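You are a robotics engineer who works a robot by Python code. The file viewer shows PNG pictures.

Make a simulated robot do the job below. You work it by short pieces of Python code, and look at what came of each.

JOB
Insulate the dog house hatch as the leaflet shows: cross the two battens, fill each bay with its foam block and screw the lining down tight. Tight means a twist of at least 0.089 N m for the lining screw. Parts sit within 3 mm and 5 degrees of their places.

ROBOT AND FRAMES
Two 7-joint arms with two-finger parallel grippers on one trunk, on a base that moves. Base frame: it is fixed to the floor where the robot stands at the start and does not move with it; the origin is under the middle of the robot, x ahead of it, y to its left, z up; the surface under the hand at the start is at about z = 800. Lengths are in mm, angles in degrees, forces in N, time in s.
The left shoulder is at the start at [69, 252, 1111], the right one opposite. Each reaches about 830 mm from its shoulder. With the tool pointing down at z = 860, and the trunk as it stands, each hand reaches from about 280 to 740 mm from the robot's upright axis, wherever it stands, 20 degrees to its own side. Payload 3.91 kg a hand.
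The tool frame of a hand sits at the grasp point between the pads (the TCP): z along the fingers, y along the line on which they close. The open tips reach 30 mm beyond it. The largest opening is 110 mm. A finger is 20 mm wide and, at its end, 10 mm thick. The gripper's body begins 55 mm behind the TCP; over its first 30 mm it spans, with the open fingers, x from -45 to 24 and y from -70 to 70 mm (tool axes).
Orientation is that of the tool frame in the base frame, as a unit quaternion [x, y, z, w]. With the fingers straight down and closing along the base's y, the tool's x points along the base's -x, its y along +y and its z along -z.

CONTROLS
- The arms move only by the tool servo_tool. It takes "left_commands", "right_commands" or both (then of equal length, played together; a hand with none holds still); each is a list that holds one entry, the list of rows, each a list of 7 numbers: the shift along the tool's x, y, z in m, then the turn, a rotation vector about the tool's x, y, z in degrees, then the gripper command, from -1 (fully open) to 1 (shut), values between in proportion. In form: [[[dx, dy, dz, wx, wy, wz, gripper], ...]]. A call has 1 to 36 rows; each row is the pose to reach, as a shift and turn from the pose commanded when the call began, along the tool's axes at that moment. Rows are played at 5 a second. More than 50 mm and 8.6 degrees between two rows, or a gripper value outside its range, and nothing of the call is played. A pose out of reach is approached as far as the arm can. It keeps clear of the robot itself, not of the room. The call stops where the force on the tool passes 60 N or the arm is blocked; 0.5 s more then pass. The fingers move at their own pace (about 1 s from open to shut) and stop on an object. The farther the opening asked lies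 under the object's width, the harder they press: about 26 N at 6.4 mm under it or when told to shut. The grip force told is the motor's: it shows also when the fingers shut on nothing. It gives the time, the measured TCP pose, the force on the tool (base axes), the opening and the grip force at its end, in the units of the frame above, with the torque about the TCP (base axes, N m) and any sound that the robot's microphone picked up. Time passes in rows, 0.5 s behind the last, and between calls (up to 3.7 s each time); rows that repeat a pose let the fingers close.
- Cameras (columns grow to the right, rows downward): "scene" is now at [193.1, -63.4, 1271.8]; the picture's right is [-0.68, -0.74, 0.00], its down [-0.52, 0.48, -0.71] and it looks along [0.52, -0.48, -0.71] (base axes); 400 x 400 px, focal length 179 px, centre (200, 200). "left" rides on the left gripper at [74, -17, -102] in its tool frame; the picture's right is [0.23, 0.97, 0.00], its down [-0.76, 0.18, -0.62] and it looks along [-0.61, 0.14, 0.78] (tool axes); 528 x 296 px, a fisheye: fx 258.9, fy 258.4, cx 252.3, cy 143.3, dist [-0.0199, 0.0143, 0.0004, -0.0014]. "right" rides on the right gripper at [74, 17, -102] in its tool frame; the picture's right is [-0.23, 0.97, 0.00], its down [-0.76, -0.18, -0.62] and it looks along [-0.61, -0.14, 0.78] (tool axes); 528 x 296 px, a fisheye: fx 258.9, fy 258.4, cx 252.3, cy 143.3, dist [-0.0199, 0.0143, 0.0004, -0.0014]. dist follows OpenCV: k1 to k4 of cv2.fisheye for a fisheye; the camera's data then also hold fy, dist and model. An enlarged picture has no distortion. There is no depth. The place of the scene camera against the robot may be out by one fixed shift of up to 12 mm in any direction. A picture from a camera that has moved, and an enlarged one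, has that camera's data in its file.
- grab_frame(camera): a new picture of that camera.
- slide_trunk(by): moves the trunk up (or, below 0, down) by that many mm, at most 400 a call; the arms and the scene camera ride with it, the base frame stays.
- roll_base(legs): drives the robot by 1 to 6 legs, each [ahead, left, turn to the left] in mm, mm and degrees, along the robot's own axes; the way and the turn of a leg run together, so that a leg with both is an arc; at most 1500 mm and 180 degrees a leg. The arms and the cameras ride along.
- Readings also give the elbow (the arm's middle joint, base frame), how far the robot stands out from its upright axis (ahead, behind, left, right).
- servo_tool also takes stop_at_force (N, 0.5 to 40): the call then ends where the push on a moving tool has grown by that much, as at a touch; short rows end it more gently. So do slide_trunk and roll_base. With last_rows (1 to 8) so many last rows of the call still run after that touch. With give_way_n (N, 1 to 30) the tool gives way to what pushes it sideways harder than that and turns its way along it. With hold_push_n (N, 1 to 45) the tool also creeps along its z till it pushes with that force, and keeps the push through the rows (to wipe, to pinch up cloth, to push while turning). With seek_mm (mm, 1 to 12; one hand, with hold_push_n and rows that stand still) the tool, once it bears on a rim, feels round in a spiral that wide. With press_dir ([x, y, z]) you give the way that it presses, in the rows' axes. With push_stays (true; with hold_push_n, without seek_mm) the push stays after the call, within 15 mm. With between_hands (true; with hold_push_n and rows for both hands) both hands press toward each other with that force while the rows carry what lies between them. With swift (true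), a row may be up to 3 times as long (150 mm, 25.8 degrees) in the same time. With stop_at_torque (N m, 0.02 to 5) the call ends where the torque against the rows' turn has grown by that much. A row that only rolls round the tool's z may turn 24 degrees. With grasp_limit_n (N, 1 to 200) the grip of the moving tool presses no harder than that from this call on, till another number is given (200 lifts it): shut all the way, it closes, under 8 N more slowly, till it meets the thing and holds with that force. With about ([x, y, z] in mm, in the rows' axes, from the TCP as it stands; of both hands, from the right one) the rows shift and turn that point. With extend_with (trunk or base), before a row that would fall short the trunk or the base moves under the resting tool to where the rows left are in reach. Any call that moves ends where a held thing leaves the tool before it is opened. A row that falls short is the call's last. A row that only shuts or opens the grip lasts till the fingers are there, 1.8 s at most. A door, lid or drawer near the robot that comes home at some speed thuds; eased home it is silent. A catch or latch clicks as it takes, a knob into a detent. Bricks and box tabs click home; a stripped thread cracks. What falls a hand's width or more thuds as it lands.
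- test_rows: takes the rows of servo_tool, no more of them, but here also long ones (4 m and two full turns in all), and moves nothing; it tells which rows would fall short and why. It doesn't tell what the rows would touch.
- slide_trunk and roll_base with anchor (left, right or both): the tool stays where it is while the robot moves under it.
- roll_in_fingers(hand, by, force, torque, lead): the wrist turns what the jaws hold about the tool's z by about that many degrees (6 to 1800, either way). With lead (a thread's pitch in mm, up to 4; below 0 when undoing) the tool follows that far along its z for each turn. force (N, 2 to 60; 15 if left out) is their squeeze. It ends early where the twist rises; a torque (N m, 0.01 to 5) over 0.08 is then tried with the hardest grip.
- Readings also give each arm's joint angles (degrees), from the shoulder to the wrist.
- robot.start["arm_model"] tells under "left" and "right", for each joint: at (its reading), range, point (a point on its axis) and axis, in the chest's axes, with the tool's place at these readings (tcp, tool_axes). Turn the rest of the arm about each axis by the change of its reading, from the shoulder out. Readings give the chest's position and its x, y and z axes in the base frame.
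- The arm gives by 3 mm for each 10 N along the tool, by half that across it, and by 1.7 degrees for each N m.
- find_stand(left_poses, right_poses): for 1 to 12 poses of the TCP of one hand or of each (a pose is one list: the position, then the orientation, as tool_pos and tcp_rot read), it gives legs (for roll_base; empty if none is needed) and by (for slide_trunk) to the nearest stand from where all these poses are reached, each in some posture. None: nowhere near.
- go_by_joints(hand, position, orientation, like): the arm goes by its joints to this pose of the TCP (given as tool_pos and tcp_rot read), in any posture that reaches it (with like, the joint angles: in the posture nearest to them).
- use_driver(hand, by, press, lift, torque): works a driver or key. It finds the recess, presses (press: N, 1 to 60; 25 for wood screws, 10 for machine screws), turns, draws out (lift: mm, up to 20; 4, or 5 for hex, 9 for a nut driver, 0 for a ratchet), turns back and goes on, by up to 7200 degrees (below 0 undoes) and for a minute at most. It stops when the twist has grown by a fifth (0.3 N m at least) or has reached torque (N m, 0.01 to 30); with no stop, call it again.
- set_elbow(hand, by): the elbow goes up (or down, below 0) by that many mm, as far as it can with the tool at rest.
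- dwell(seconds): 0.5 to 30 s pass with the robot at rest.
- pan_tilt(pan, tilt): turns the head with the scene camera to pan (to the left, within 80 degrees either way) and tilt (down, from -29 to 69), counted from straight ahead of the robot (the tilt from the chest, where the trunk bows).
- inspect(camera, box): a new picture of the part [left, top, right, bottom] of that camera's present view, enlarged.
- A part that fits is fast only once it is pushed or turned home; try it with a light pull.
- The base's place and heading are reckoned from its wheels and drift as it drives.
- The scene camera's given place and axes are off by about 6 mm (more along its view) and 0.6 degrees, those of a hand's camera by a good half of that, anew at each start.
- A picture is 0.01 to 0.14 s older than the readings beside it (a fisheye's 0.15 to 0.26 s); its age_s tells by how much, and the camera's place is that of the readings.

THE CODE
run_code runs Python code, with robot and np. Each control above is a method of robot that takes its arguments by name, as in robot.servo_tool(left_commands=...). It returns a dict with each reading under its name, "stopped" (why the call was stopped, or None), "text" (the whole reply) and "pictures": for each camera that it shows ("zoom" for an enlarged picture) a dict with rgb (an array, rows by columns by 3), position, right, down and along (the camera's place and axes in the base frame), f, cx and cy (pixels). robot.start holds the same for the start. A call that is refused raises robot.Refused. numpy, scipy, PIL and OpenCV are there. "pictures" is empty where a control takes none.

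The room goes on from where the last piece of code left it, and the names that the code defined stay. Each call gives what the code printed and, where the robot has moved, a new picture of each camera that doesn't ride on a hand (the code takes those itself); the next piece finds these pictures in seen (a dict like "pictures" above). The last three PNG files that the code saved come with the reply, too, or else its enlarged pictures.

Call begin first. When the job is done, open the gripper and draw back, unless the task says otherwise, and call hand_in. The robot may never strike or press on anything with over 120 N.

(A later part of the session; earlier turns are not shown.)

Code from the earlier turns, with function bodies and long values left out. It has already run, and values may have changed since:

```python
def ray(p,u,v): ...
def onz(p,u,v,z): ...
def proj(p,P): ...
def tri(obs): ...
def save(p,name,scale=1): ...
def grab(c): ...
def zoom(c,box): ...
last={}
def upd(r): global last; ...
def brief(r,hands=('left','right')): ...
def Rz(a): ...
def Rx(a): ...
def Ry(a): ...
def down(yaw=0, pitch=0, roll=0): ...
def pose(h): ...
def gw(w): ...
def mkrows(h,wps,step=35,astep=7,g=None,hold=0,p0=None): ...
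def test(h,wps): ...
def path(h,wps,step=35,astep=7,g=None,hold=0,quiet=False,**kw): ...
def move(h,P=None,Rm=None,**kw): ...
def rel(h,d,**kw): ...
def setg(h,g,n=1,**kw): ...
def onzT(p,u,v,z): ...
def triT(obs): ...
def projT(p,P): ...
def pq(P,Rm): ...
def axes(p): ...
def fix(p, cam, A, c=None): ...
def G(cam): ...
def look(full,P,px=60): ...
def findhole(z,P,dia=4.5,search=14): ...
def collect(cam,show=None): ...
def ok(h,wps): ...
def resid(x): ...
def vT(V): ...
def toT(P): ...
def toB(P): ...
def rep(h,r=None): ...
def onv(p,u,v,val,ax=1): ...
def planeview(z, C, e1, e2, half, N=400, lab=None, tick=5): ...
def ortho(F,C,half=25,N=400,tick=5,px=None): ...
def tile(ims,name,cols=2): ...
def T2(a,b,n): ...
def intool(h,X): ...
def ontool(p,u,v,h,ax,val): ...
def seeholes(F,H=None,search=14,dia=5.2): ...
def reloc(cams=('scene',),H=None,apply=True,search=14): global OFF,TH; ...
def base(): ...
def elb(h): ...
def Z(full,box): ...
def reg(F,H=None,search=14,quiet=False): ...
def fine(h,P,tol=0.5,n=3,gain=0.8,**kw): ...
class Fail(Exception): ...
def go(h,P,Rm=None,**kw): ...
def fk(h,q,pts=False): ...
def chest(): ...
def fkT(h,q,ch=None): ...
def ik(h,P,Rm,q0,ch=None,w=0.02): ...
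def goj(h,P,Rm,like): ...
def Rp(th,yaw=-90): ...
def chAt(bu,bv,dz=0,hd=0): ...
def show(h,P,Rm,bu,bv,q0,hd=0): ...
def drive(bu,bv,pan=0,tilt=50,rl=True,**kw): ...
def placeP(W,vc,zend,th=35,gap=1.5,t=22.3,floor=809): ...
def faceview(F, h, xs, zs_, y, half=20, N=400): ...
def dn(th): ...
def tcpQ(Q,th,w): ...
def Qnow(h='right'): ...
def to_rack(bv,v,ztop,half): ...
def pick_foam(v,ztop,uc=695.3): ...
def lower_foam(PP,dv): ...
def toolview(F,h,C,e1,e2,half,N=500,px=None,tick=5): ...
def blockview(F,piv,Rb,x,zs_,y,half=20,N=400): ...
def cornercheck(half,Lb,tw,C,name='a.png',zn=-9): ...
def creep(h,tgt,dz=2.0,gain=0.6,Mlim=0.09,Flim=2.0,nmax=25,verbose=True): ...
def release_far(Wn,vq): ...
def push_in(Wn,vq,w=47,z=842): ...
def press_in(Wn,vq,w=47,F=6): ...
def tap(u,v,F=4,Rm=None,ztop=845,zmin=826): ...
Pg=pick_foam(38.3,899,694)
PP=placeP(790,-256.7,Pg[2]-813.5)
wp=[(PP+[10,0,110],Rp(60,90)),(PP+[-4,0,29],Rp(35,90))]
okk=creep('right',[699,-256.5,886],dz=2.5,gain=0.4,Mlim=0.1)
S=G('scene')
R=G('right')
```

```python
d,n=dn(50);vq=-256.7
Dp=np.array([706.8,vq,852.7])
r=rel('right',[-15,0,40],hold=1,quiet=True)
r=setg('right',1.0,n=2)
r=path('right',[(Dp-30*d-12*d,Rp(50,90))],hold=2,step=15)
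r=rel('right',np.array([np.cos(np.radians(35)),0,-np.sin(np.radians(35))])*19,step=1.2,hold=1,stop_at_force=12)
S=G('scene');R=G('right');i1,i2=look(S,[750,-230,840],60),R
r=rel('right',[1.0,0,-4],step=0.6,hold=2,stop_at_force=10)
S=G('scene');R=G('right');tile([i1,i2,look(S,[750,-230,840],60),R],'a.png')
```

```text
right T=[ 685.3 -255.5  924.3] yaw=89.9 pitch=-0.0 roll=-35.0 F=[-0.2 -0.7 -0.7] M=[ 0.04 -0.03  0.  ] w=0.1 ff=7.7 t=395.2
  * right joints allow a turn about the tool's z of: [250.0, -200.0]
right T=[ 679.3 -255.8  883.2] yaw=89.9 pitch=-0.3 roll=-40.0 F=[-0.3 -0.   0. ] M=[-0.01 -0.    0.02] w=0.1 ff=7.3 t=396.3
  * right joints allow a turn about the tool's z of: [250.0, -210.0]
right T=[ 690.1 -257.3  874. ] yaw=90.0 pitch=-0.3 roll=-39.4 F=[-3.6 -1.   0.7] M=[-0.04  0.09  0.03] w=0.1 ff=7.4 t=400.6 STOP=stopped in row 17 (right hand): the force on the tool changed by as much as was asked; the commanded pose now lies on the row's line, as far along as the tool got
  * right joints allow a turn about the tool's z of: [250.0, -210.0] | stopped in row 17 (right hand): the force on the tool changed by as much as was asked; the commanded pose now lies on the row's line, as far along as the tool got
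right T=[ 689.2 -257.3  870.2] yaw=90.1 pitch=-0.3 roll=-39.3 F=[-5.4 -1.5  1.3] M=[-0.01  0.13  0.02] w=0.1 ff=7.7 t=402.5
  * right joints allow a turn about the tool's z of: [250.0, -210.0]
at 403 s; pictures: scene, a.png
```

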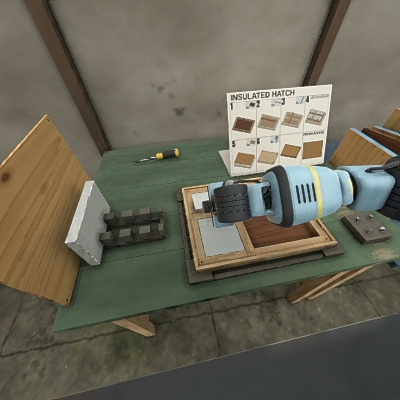

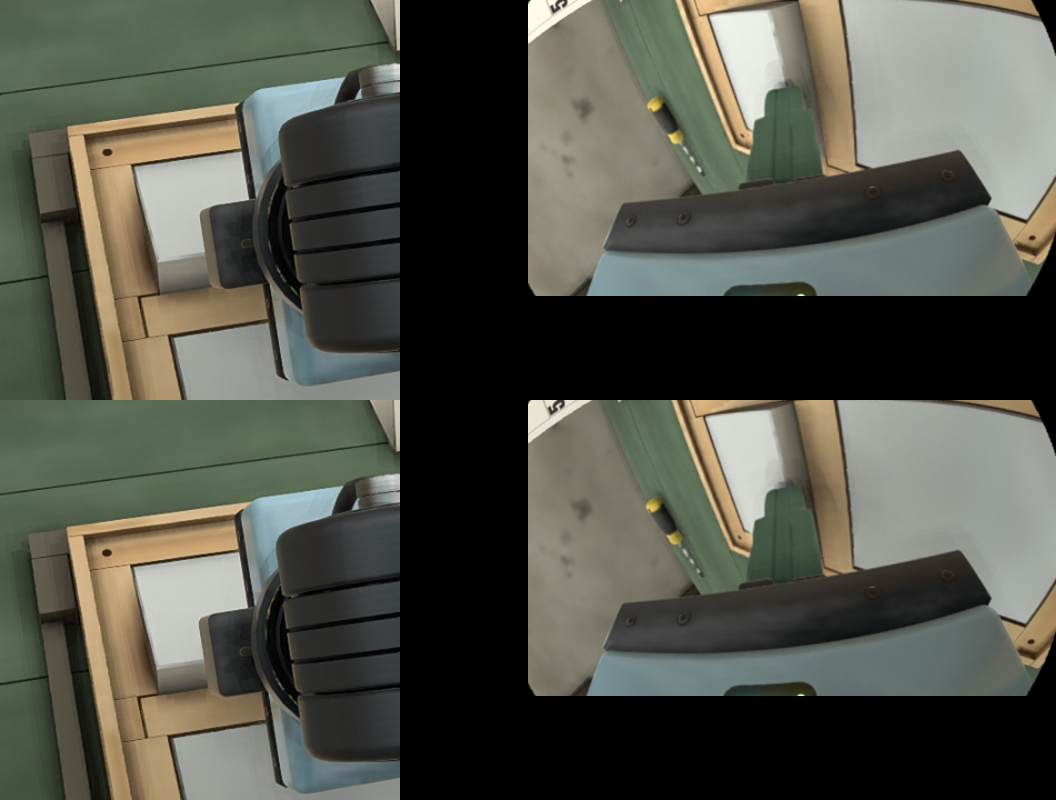

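```python
r=rel('right',[-2.0,0,-8],step=0.8,hold=1,stop_at_force=10)
r=rel('right',[-6,0,12],step=3,hold=1,quiet=True)
r=rel('right',[0,0,25],hold=1,quiet=True)
tap(725,-256.7)
tap(690,-256.7)
tap(600,-256.7)
r=go('right',[640,-400,1000],down(60),hold=1,quiet=True)
S=reg(G('scene'));save(ortho(S,[670,-370,831],200,900,tick=1000),'a.png')
```

```text
right T=[ 690.7 -258.   859.8] yaw=90.0 pitch=-0.2 roll=-39.5 F=[0.2 0.2 0.2] M=[0.03 0.   0.  ] w=0.1 ff=7.8 t=405.2
  * right joints allow a turn about the tool's z of: [250.0, -210.0]
right T=[ 725.1 -258.9  860.3] yaw=90.1 pitch=-0.1 roll=-0.2 F=[-0.3 -0.   0.5] M=[-0.01  0.01  0.02] w=0.1 ff=7.6 t=412.9 STOP=stopped in row 18 (right hand): the force on the tool changed by as much as was asked; the commanded pose now lies on the row's line, as far along as the tool got
  * right joints allow a turn about the tool's z of: [210.0, -130.0] | stopped in row 18 (right hand): the force on the tool changed by as much as was asked; the commanded pose now lies on the row's line, as far along as the tool got
tap 725 -256.7 tip z 830.3 True
right T=[ 688.4 -257.2  859.6] yaw=89.7 pitch=0.4 roll=0.2 F=[ 0.4 -1.2  0.2] M=[-0.01  0.02 -0.01] w=0.1 ff=8.2 t=418.5 STOP=stopped in row 18 (right hand): the force on the tool changed by as much as was asked; the commanded pose now lies on the row's line, as far along as the tool got
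  * right joints allow a turn about the tool's z of: [200.0, -140.0] | stopped in row 18 (right hand): the force on the tool changed by as much as was asked; the commanded pose now lies on the row's line, as far along as the tool got
tap 690 -256.7 tip z 829.6 True
right T=[ 600.1 -254.9  858.7] yaw=90.1 pitch=-0.2 roll=0.1 F=[-0.4 -0.7  1.2] M=[-0.03  0.02 -0.02] w=0.1 ff=7.8 t=425.0 STOP=stopped in row 19 (right hand): the force on the tool changed by as much as was asked; the commanded pose now lies on the row's line, as far along as the tool got
  * right joints allow a turn about the tool's z of: [190.0, -160.0] | stopped in row 19 (right hand): the force on the tool changed by as much as was asked; the commanded pose now lies on the row's line, as far along as the tool got
tap 600 -256.7 tip z 828.7 True
reg scene ['NL', 'FL', 'NR'] [ 0.57 -0.03 -0.2   0.01 -0.06 -0.01] res 0.0405
at 427 s; pictures: scene, a.png
```

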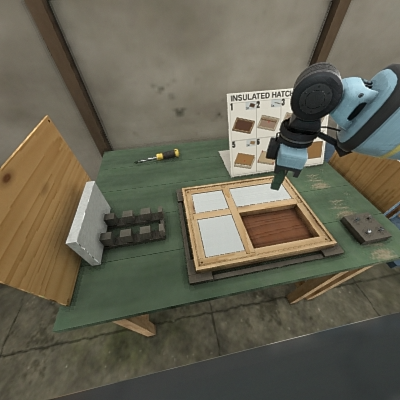

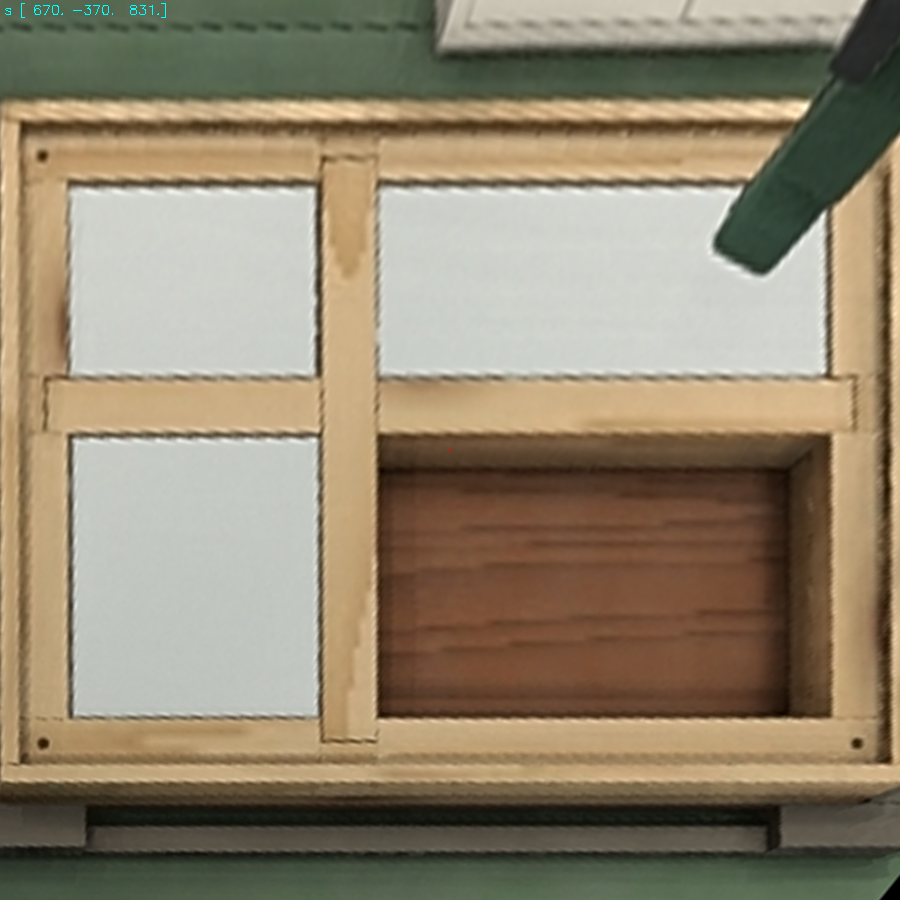

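```python
(bu0,bv0),_=base()
r=go('right',[bu0+470,bv0-150,1050],down(0),g=gw(44),quiet=True)
drive(170,100,pan=-12,tilt=42)
r=go('right',[640,30,1030],down(0),hold=2);elb('right')
R=G('right');S=reg(G('scene'));save(R,'R.png',2)
P,Rm=pose('right')
zs=look(S,[640,70,1060],200)
im=planeview(zs,P+Rm@np.array([22,0,-70]),[0,-1,0],[0,0,1],120,900,'body',10);save(im,'a.png')
tile([ortho(S,[795,93,939],25),ortho(S,[595,93,939],25),ortho(S,[885,148,1096],25),ortho(S,[505,148,1096],25)],'b.png')
```

```text
scene NL [-0.31  2.52]; scene FL [-0.37  2.66]; scene FR [0.17 2.5 ]; dth 0.058 shift [-0.17  2.56]
base (array([165.7,  95.6]), np.float64(-0.13))
right T=[ 638.1   29.  1032.7] yaw=0.2 pitch=0.0 roll=-0.1 F=[-0.7 -1.2 -0.2] M=[0.02 0.02 0.01] w=44.3 ff=0.1 t=434.9
  * right joints allow a turn about the tool's z of: [90.0, -250.0]
right elbow [ 548. -257. 1165.] joints [124.2, 22.9, -81.3, 100.0, 97.8, -100.0, 77.8] chest [ 214.   95. 1135.]
reg scene ['NL', 'FL', 'FR', 'NR'] [ 0.44  0.09  0.42  0.01 -0.03  0.02] res 0.11249999999999999
at 435 s; pictures: scene, R.png, a.png, b.png
```

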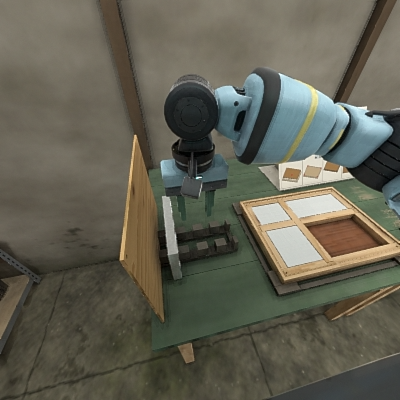

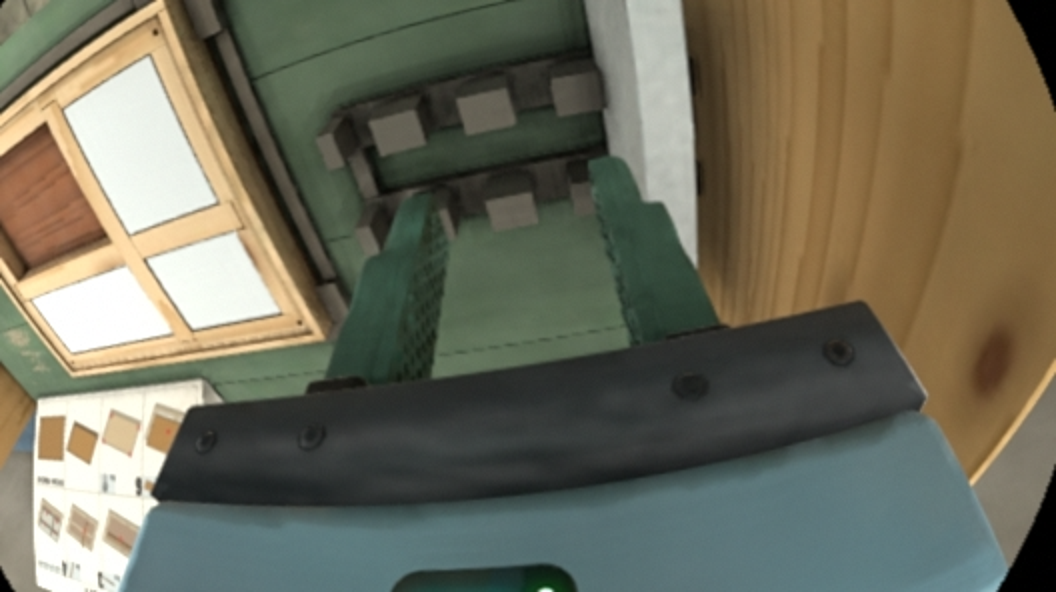

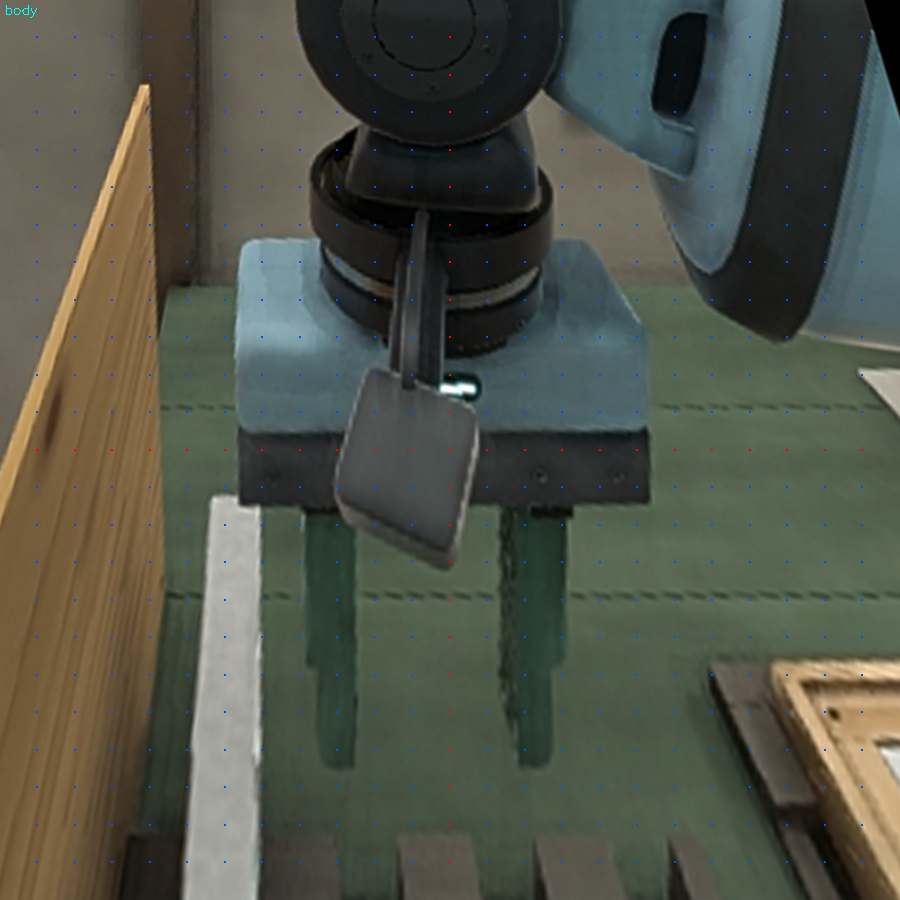

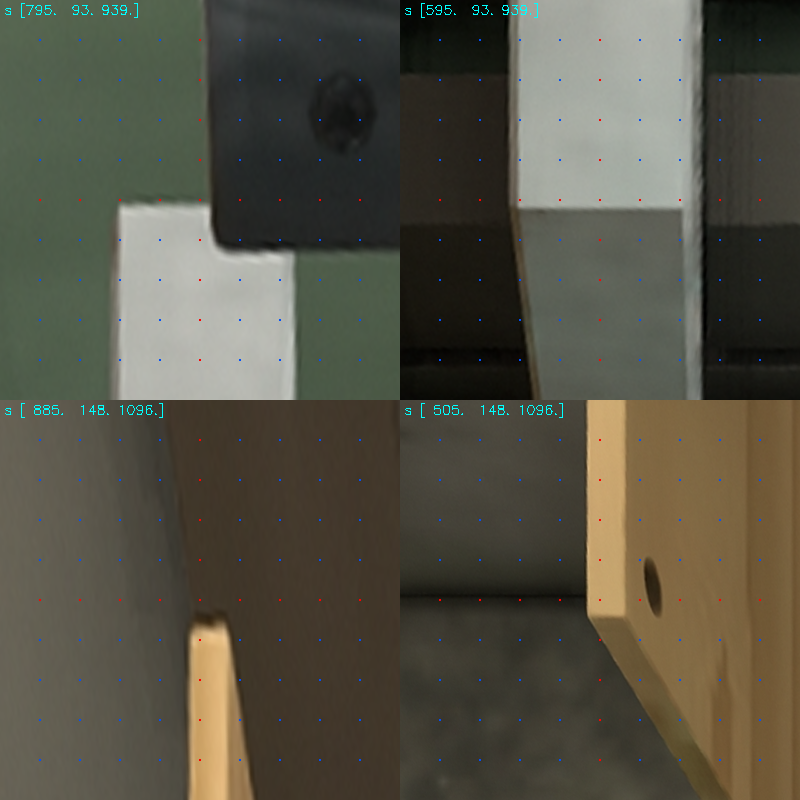

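```python
Rl=Rx(9)@down(0);zt=Rl[:,2];print(zt)
Pg4=np.array([694.3,92.7,929])-21*zt
test('right',[(Pg4-70*zt,Rl),(Pg4,Rl),(Pg4+[0,0,60],Rl)])
r=go('right',Pg4-70*zt+[0,-5,0],Rl,hold=2,step=15,stop_at_force=4)
r=go('right',Pg4-25*zt,Rl,hold=2,step=8,stop_at_force=3)
S=reg(G('scene'));R=G('right');save(R,'R.png',2)
P,Rm=pose('right');zs=look(S,[680,100,1000],110)
save(planeview(zs,P+Rm@np.array([22,0,-40]),[0,-1,0],[0,0,1],100,800,'body',10),'a.png')
```

```text
[ 0.    0.16 -0.99]
test right every row is in reach
right T=[ 695.3   73.3 1018.6] yaw=-0.2 pitch=-0.2 roll=9.1 F=[-0.3 -0.6  0.3] M=[-0.    0.03  0.03] w=44.3 ff=0.1 t=438.4
  * right joints allow a turn about the tool's z of: [100.0, -240.0]
right T=[696.   84.3 972.2] yaw=-0.2 pitch=-0.1 roll=9.1 F=[0.7 0.4 0.4] M=[ 0.01 -0.01 -0.03] w=44.3 ff=0.0 t=440.8
  * right joints allow a turn about the tool's z of: [100.0, -240.0]
reg scene ['NL', 'FL', 'NR'] [ 0.7   0.13 -0.02  0.02 -0.06  0.01] res 0.0225
at 441 s; pictures: scene, R.png, a.png
```

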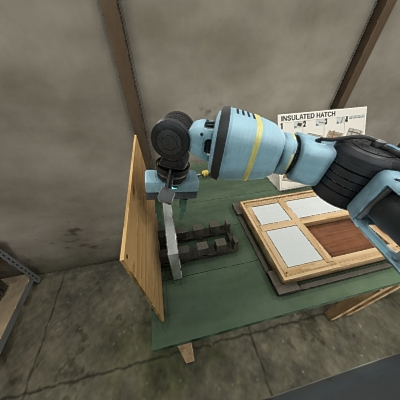

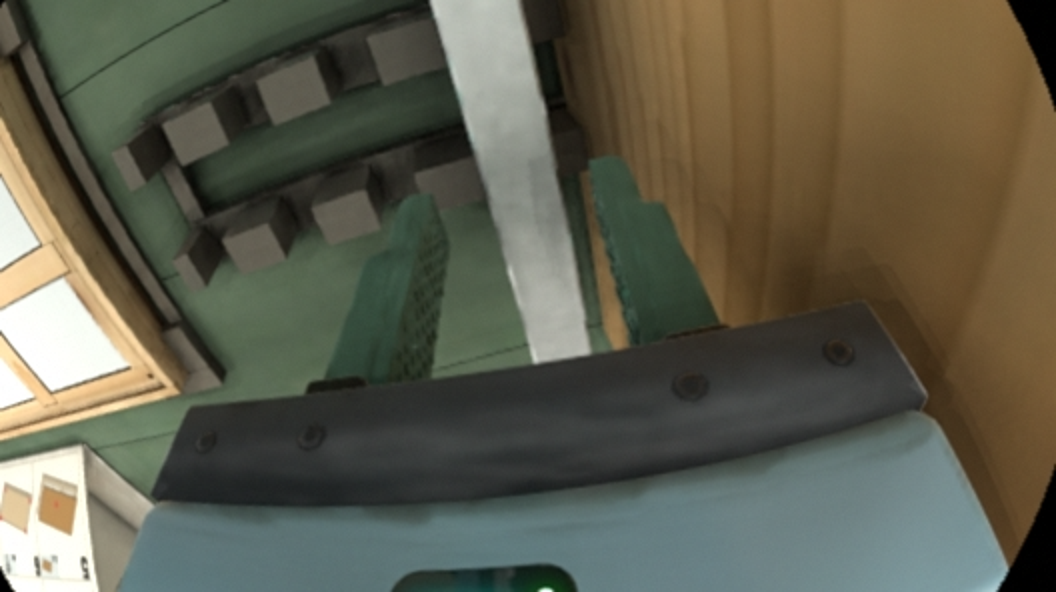

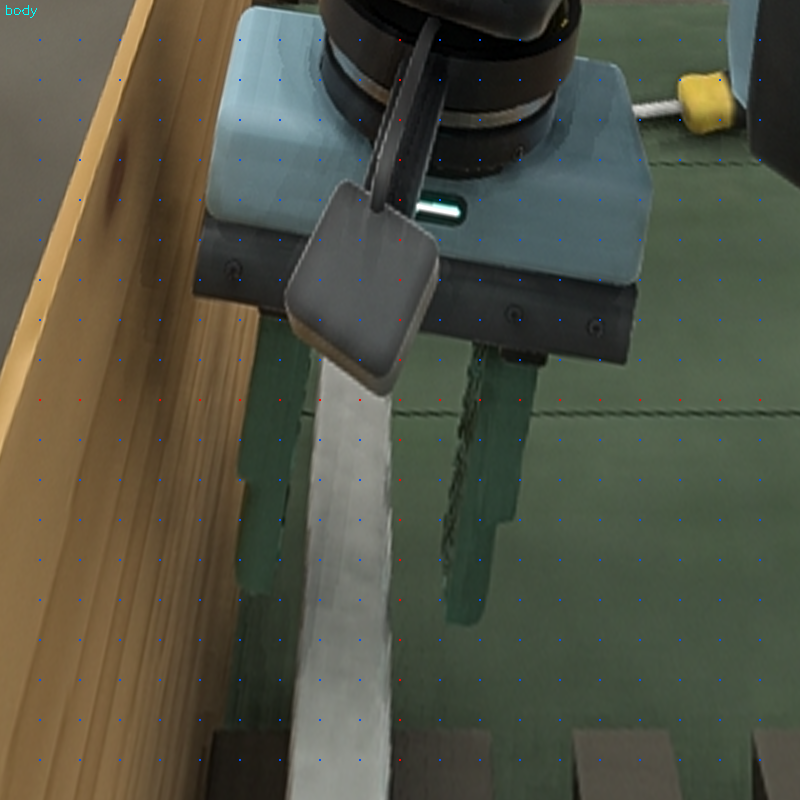

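```python
r=go('right',Pg4+[0,-1,0],Rl,hold=2,step=5,stop_at_force=3)
if not r['stopped']:
    r=setg('right',1.0,n=4,grasp_limit_n=4)
    Pg=pose('right')[0]
    r=rel('right',[0,-7,48],step=3,hold=1,stop_at_force=5)
    r=setg('right',1.0,n=2,grasp_limit_n=18)
S=G('scene');R=G('right');save(R,'R.png',2)
save(look(S,[680,100,950],120),'a.png',2)
```

```text
right T=[693.   89.2 950.8] yaw=-0.2 pitch=0.4 roll=9.1 F=[-0.4 -1.   0.7] M=[-0.01 -0.03  0.01] w=44.3 ff=0.1 t=442.4
  * right joints allow a turn about the tool's z of: [100.0, -240.0]
right T=[693.1  89.5 951. ] yaw=-0.2 pitch=0.3 roll=8.9 F=[-0.1 -0.7  0.3] M=[-0.07 -0.02 -0.02] w=24.8 ff=6.1 t=444.8
  * right joints allow a turn about the tool's z of: [100.0, -240.0]
right T=[692.5  83.8 997.9] yaw=-0.2 pitch=0.4 roll=9.1 F=[ 0.2 -0.7  0. ] M=[ 0.02 -0.    0.  ] w=22.8 ff=4.2 t=448.7
  * right joints allow a turn about the tool's z of: [100.0, -240.0]
right T=[692.6  83.9 998. ] yaw=-0.2 pitch=0.4 roll=9.1 F=[ 0.3 -0.4  0.3] M=[-0.01 -0.03  0.02] w=22.4 ff=13.9 t=449.2
  * right joints allow a turn about the tool's z of: [100.0, -240.0]
at 449 s; pictures: scene, R.png, a.png
```

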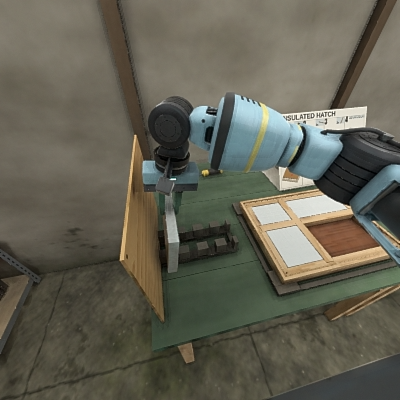

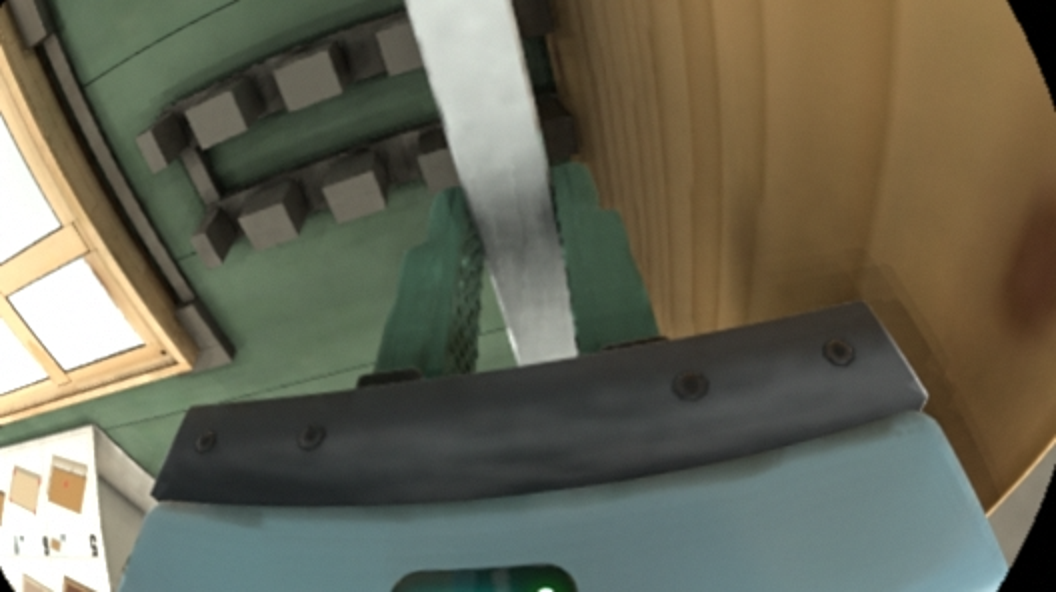

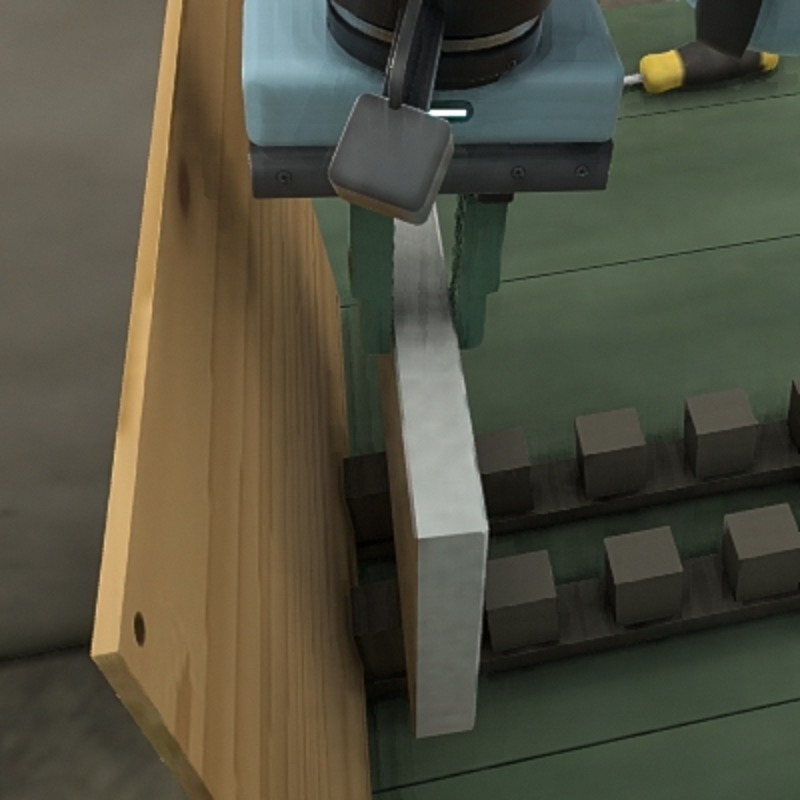

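```python
r=go('right',[693,40,1030],Rl,quiet=True,step=15)
r=go('right',[690,-30,1040],down(0),quiet=True)
r=go('right',[680,-110,1040],down(90));elb('right')
drive(40,-240,pan=-15,tilt=45)
PP=placeP(678.2,-438.7,137.5);print(PP)
wp=[(PP+[30,0,110],Rp(60,90)),(PP+[-4,0,30],Rp(35,90))]
if ok('right',wp+[(PP,Rp(35,90)),(PP+[-20,0,-10],Rp(55,90))]):
    r=path('right',wp,hold=2);elb('right')
cornercheck(100.5,126,0,[620,-345,875],zn=-8.5)
```

```text
right T=[ 678.2 -113.9 1038.2] yaw=89.8 pitch=0.4 roll=-0.0 F=[-0.8 -0.2  0.5] M=[ 0.   -0.03  0.  ] w=22.4 ff=14.8 t=454.4
  * right joints allow a turn about the tool's z of: [200.0, -140.0]
right elbow [ 497. -354. 1151.] joints [121.0, 41.2, -77.1, 99.2, 95.2, -104.1, -31.0] chest [ 213.   97. 1136.]
scene NL [ 0.23 -3.84]; scene FL [-0.08 -4.63]; scene FR [-0.36 -4.07]; scene NR [-0.34 -3.65]; dth -0.091 shift [-0.14 -4.05]
base (array([  42.5, -233.2]), np.float64(-0.84))
[ 557.67 -438.7   897.  ]
right T=[ 553.4 -439.8  930.1] yaw=90.1 pitch=0.2 roll=-54.9 F=[-0.1  0.1 -0.6] M=[-0.01  0.03 -0.02] w=22.4 ff=14.9 t=461.3
  * right joints allow a turn about the tool's z of: [260.0, -210.0]
right elbow [ 316. -739. 1065.] joints [100.9, 53.4, -90.2, 133.0, 18.7, -79.4, -3.5] chest [  89. -232. 1137.]
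reg scene ['NL', 'FL', 'FR'] [ 0.89 -0.11 -0.86 -0.01 -0.06  0.02] res 0.0675
nt [ 569.1  -339.24  933.07] [544.31 484.65]
nb [ 556.12 -339.21  914.57] [571.57 641.74]
ft [ 672.24 -338.79  860.69] [388.49 348.01]
fb [ 659.25 -338.76  842.19] [411.51 475.21]
px/mm 5.771390407814886
at 461 s; pictures: scene, a.png
```

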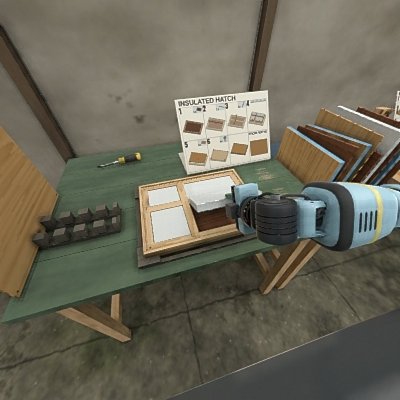

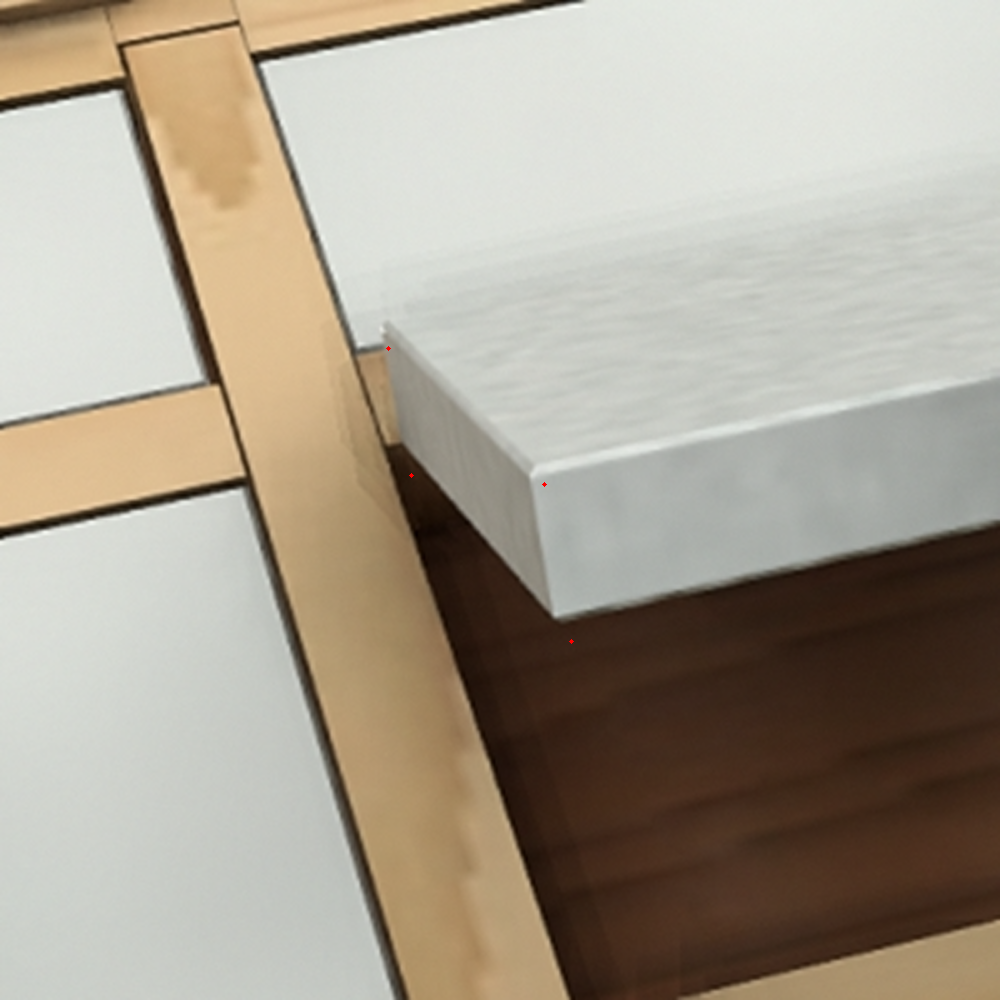

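```python
okk=creep('right',[551,-440.4,910],dz=2.5,gain=0.4,Mlim=0.1,nmax=30)
print(okk)
S=reg(G('scene'));R=G('right');tile([look(S,[630,-360,840],60),ortho(S,[660,-340,831],20)],'a.png');print(Qnow())
```

```text
[ 553.5 -439.3  925.2] [-0.1  0.7  0.2] [-0.    0.01  0.03]
[ 553.  -440.3  926.2] [-0.2 -0.2 -0.1] [ 0.01 -0.01  0.01]
[ 552.7 -439.1  923.1] [-0.4  0.5 -0.1] [-0.01  0.03  0.  ]
[ 551.5 -440.3  924.2] [-0.4 -0.9  0. ] [-0.    0.01 -0.03]
[ 551.  -439.9  920.5] [-0.4  0.  -0.2] [-0.01  0.03  0.  ]
[ 550.9 -441.4  917.4] [ 0.   0.  -0.1] [-0.    0.01  0.02]
[ 550.7 -439.9  917. ] [-1.1  0.2  1.5] [-0.15 -0.12 -0.03]
False
reg scene ['NL', 'FL', 'FR'] [ 0.75 -0.13 -0.76 -0.01 -0.07  0.  ] res 0.063
[ 568.84 -440.    890.62]
at 466 s; pictures: scene, a.png
```

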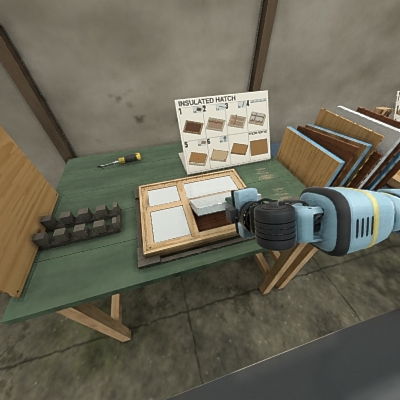

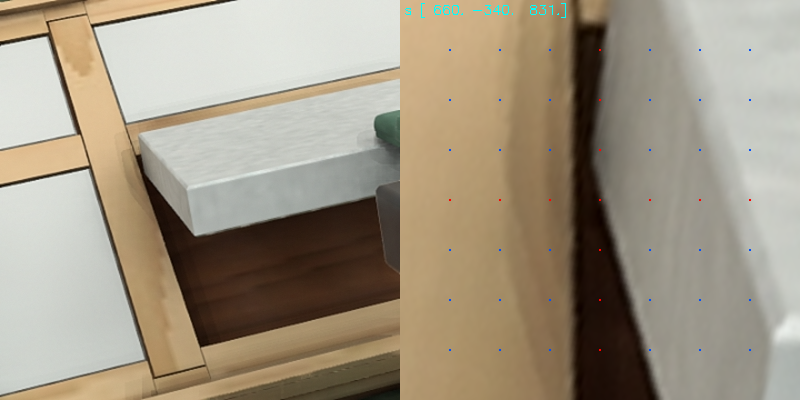

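```python
r=rel('right',[0,1.3,0.5],hold=2)
okk=creep('right',[551,-438.7,909],dz=2.0,gain=0.3,Mlim=0.12,nmax=15)
print(okk)
S=reg(G('scene'));R=G('right');tile([look(S,[630,-360,840],60),ortho(S,[660,-340,831],20)],'a.png');print(Qnow())
```

```text
right T=[ 550.5 -438.   919.5] yaw=90.1 pitch=0.2 roll=-54.9 F=[ 0.4  0.4 -0.4] M=[-0.01  0.02 -0.02] w=22.4 ff=14.9 t=467.0
  * right joints allow a turn about the tool's z of: [260.0, -210.0]
[ 551.6 -438.5  916.6] [-0.  -0.2  0.5] [-0.01 -0.03  0.02]
[ 551.  -438.4  914.6] [-0.3 -0.6  0. ] [-0.01  0.02  0.  ]
[ 551.  -438.1  912.7] [-0.1  0.2  0. ] [0.01 0.04 0.02]
[ 550.4 -439.6  910.3] [ 0.1  0.4 -0.6] [ 0.   -0.01  0.  ]
[ 550.5 -439.6  910.5] [ 0.5  0.2 -0.9] [ 0.03  0.01 -0.01]
[ 550.5 -439.6  910.5] [-0.1  0.1 -0.2] [ 0.   -0.01 -0.03]
[ 551.3 -437.9  911.1] [-0.7 -0.3 -0.4] [ 0.02 -0.02 -0.01]
[ 551.1 -438.6  908.1] [-0.   0.3 -0.3] [ 0.02 -0.02 -0.03]
True
reg scene ['NL', 'FL', 'FR'] [ 0.91 -0.11 -0.85 -0.   -0.07  0.01] res 0.0675
[ 569.22 -438.44  881.67]
at 473 s; pictures: scene, a.png
```

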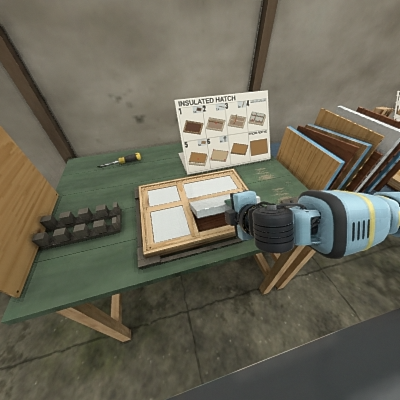

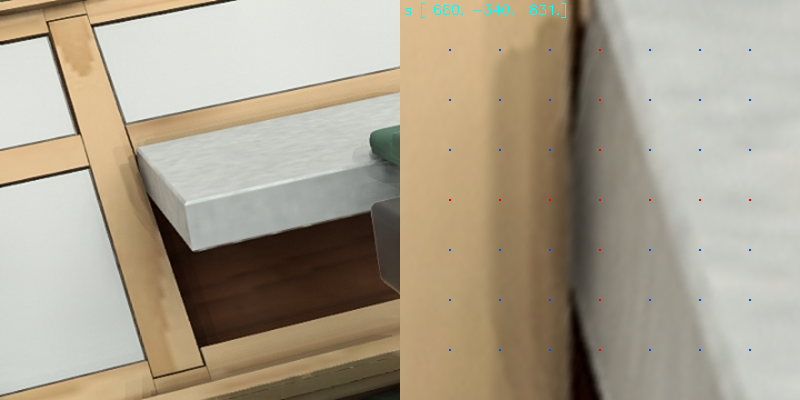

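```python
r=rel('right',[0,-0.5,-12],step=1.2,hold=1,stop_at_force=2.5)
r=rel('right',[9,0,0],step=0.8,hold=1,stop_at_force=2)
print(Qnow())
assert pose('right')[0][2]<901
r=setg('right',gw(50),n=3);vq=-438.7
r=path('right',[(tcpQ([570,vq,849],45,50),Rp(45,90)),(tcpQ([562,vq,845],55,50),Rp(55,90))],step=5,astep=2.5,hold=1);print(Qnow())
r=path('right',[(tcpQ([555,vq,842],55,50),None),(tcpQ([540,vq,842],55,50),None)],step=2,hold=1,stop_at_force=4);print(Qnow())
S=G('scene');R=G('right');tile([look(S,[610,-390,840],80),R],'a.png')
```

```text
right T=[ 551.4 -440.1  897.3] yaw=90.1 pitch=0.1 roll=-54.9 F=[-0.2 -0.1  0.1] M=[ 0.   -0.01  0.  ] w=22.4 ff=14.5 t=475.3
  * right joints allow a turn about the tool's z of: [260.0, -210.0]
right T=[ 555.2 -438.   896.9] yaw=90.1 pitch=0.2 roll=-54.9 F=[-0.4 -0.6  0.1] M=[0.02 0.04 0.03] w=22.4 ff=14.3 t=477.4 STOP=stopped in row 8 (right hand): the force on the tool changed by as much as was asked; the commanded pose now lies on the row's line, as far along as the tool got
  * right joints allow a turn about the tool's z of: [260.0, -210.0] | stopped in row 8 (right hand): the force on the tool changed by as much as was asked; the commanded pose now lies on the row's line, as far along as the tool got
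[ 573.28 -437.85  870.47]
right T=[ 555.2 -438.1  896.9] yaw=90.1 pitch=0.2 roll=-54.9 F=[ 0.6  0.1 -0.7] M=[-0.03  0.01  0.03] w=50.2 ff=0.0 t=478.4
  * right joints allow a turn about the tool's z of: [260.0, -210.0]
right T=[ 563.6 -438.7  883.1] yaw=89.7 pitch=0.0 roll=-35.3 F=[ 1.   1.  -0.1] M=[-0.02  0.02  0.01] w=50.2 ff=0.1 t=480.4
  * right joints allow a turn about the tool's z of: [270.0, -190.0]
[ 560.43 -438.72  844.11]
right T=[ 544.9 -439.5  880.9] yaw=89.7 pitch=-0.1 roll=-35.3 F=[ 0.4 -0.  -0.9] M=[-0.01 -0.    0.02] w=50.2 ff=0.0 t=483.0
  * right joints allow a turn about the tool's z of: [270.0, -190.0]
[ 541.82 -439.49  841.91]
at 483 s; pictures: scene, a.png
```

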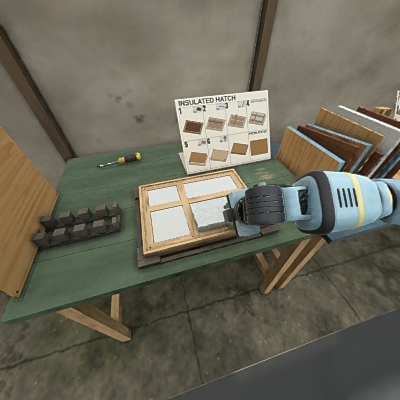

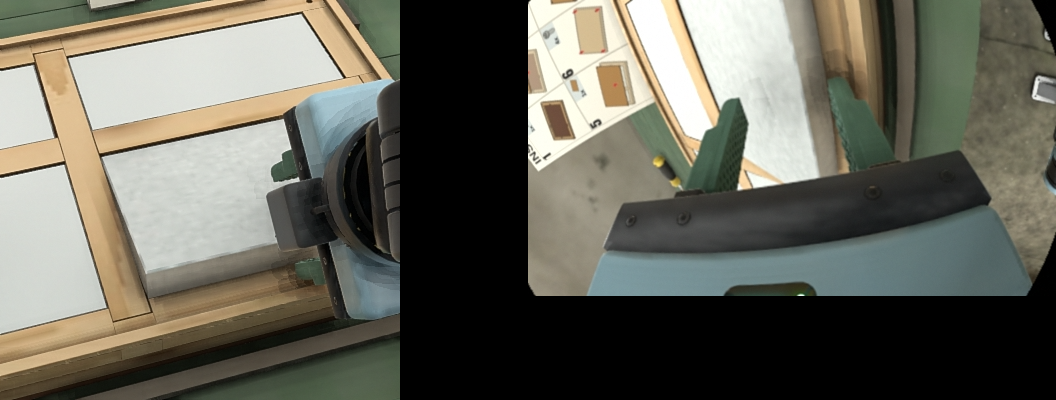

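```python
push_in(550,vq,w=50)
S=G('scene');R=G('right');tile([look(S,[610,-390,840],80),R],'a.png')
```

```text
right T=[ 559.7 -438.   881. ] yaw=89.7 pitch=-0.1 roll=-35.3 F=[-0.5 -0.1 -0.1] M=[ 0.04 -0.01  0.03] w=50.2 ff=0.0 t=486.0
  * right joints allow a turn about the tool's z of: [270.0, -190.0]
[ 556.57 -438.01  842.01]
at 487 s; pictures: scene, a.png
```

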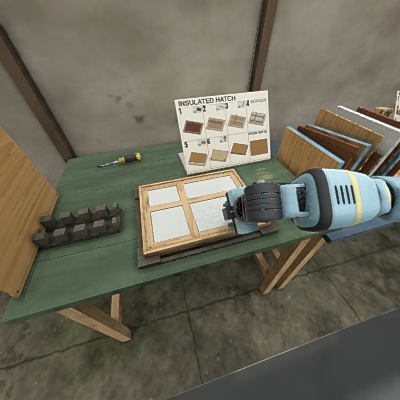

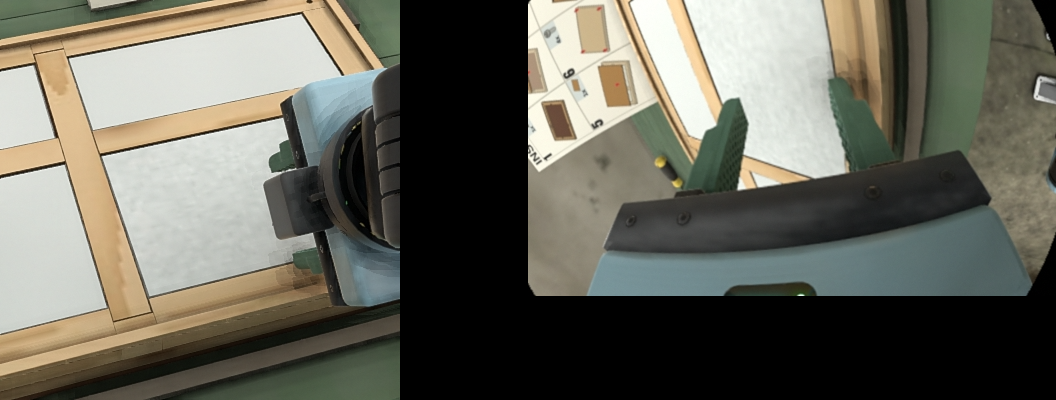

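```python
r=rel('right',[0,0,40],hold=1,quiet=True)
r=setg('right',1.0,n=2)
tap(590,-438.7)
tap(521,-400,ztop=850)
r=go('right',[560,-480,1000],down(30),hold=1,quiet=True)
drive(190,-300,pan=-5,tilt=50)
S=reg(G('scene'));save(ortho(S,[670,-370,831],210,900,tick=1000),'a.png')
```

```text
right T=[ 550.7 -437.8  920.8] yaw=89.7 pitch=-0.1 roll=-35.3 F=[-0.5  0.7  0.3] M=[-0.   -0.02 -0.01] w=0.7 ff=0.0 t=489.8
  * right joints allow a turn about the tool's z of: [270.0, -190.0]
right T=[ 589.6 -438.7  858.2] yaw=90.3 pitch=0.1 roll=0.1 F=[ 0.8 -0.6  0.6] M=[-0.04  0.04  0.02] w=0.7 ff=0.0 t=496.5 STOP=stopped in row 21 (right hand): the force on the tool changed by as much as was asked; the commanded pose now lies on the row's line, as far along as the tool got
  * right joints allow a turn about the tool's z of: [210.0, -130.0] | stopped in row 21 (right hand): the force on the tool changed by as much as was asked; the commanded pose now lies on the row's line, as far along as the tool got
tap 590 -438.7 tip z 828.2 True
right T=[ 518.2 -399.9  864.5] yaw=90.3 pitch=0.1 roll=0.2 F=[-0.3 -1.   0.4] M=[-0.05  0.02  0.  ] w=0.7 ff=0.1 t=502.3 STOP=stopped in row 17 (right hand): the force on the tool changed by as much as was asked; the commanded pose now lies on the row's line, as far along as the tool got
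  * right joints allow a turn about the tool's z of: [200.0, -150.0] | stopped in row 17 (right hand): the force on the tool changed by as much as was asked; the commanded pose now lies on the row's line, as far along as the tool got
tap 521 -400 tip z 834.5 True
scene NL [-0.44 -1.49]; scene FL [-0.6  -1.66]; scene FR [-0.42 -1.38]; scene NR [-0.48 -1.33]; dth -0.001 shift [-0.49 -1.46]
base (array([ 186.6, -297.5]), np.float64(0.06))
reg scene ['NL', 'FL', 'FR', 'NR'] [ 0.69 -0.33 -0.26 -0.03 -0.06  0.03] res 0.1335
at 508 s; pictures: scene, a.png
```

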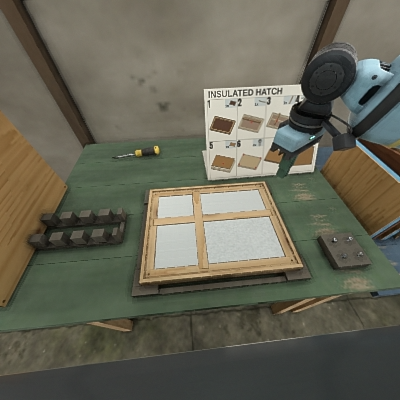

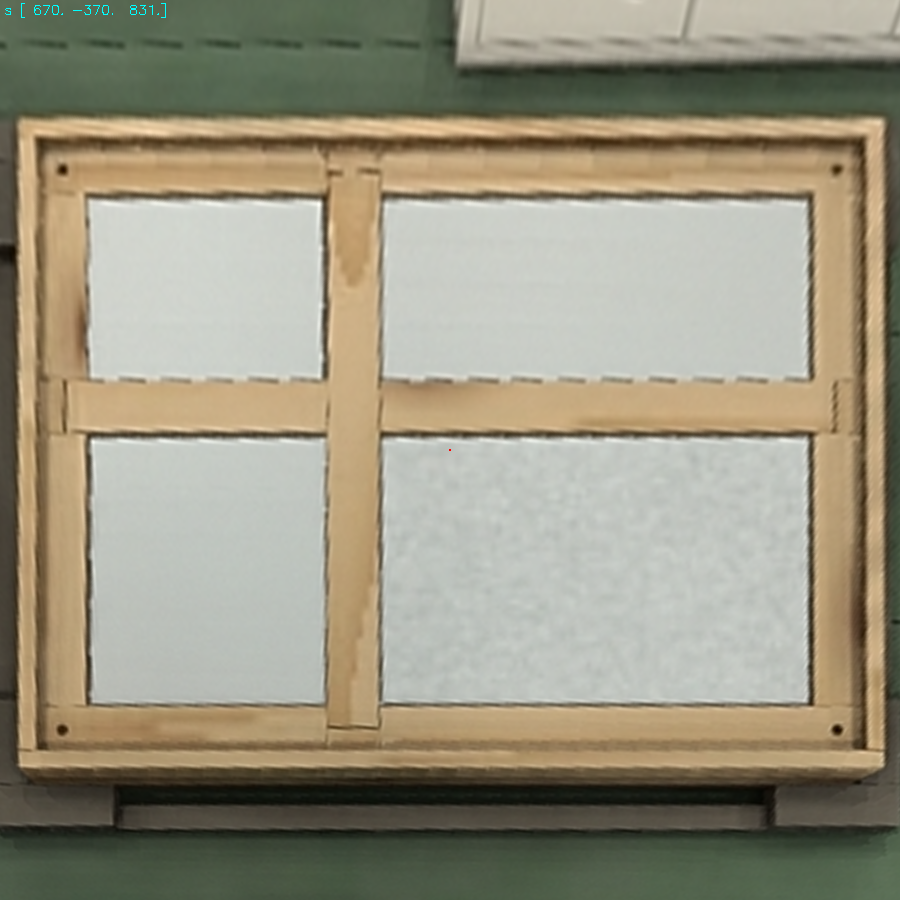

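```python
(bu0,bv0),_=base()
r=go('right',[bu0+450,bv0-170,1130],down(0),g=gw(36),quiet=True);elb('right')
drive(170,130,pan=-12,tilt=42)
test('right',[([660,60,1170],down(0)),([693,147,1160],down(0)),([693,147,1090],down(0)),([693,147,1160],down(0)),([670,-40,1160],down(0)),([670,-60,1160],down(90))])
print(last['trunk travel left (down, up)'])
```

```text
right elbow [ 508. -738. 1234.] joints [140.8, 39.4, -85.0, 104.5, 112.8, -103.9, 69.0] chest [ 236. -298. 1134.]
scene NL [1.83 4.5 ]; scene FL [1.98 4.12]; scene FR [1.74 3.87]; dth -0.055 shift [1.85 4.16]
base (array([165.2, 118.3]), np.float64(0.11))
test right every row is in reach
[-389.0, 125.0]
at 515 s; pictures: scene, 1105_zoom.png, 1106_zoom.png, 1107_zoom.png
```

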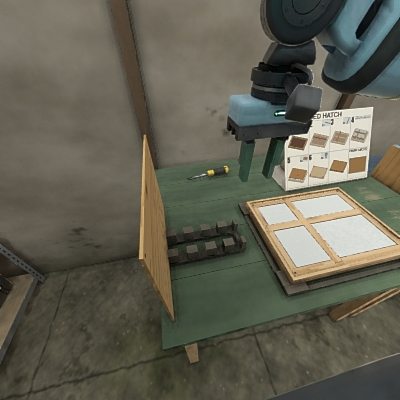

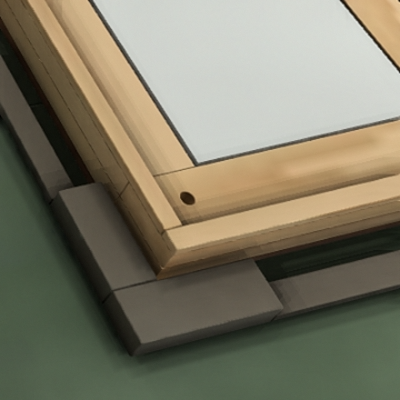

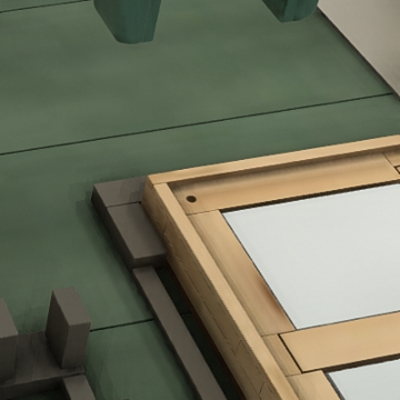

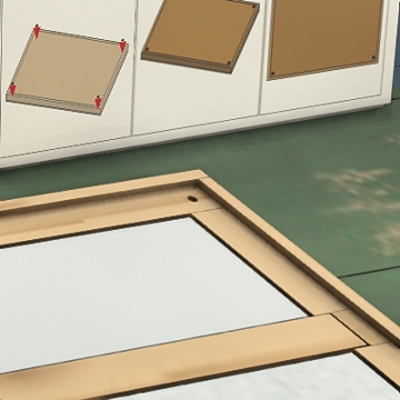

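```python
r=go('right',[640,-20,1150],down(75,25),hold=2);elb('right')
R=G('right');S=reg(G('scene'));save(R,'R.png',2)
def sideview(F,C,half=25,N=400):
    z=look(F,C,60)
    return planeview(z,C,[1,0,0],[0,0,1],half,N,f"{F['cam'][0]} {C}") if z is not None else np.zeros((N,N,3),np.uint8)
tile([sideview(R,[510,144.5,1088]),sideview(R,[876,144.5,1088]),sideview(R,[510,144.5,820]),sideview(R,[876,144.5,820]),ortho(S,[505,147,1096],20),ortho(S,[880,147,1096],20)],'a.png')
```

```text
right T=[ 639.7  -21.3 1151.1] yaw=75.0 pitch=25.1 roll=0.1 F=[-0.2  0.7 -0.3] M=[-0.02 -0.01 -0.01] w=35.8 ff=0.1 t=518.2
  * right joints allow a turn about the tool's z of: [190.0, -170.0]
right elbow [ 490. -341. 1184.] joints [128.2, 43.6, -68.6, 106.0, 109.7, -90.1, -6.6] chest [ 216.  119. 1137.]
reg scene ['NL', 'FL', 'FR'] [ 0.61 -0.32  0.14 -0.02 -0.04  0.04] res 0.0135
at 518 s; pictures: scene, R.png, a.png
```

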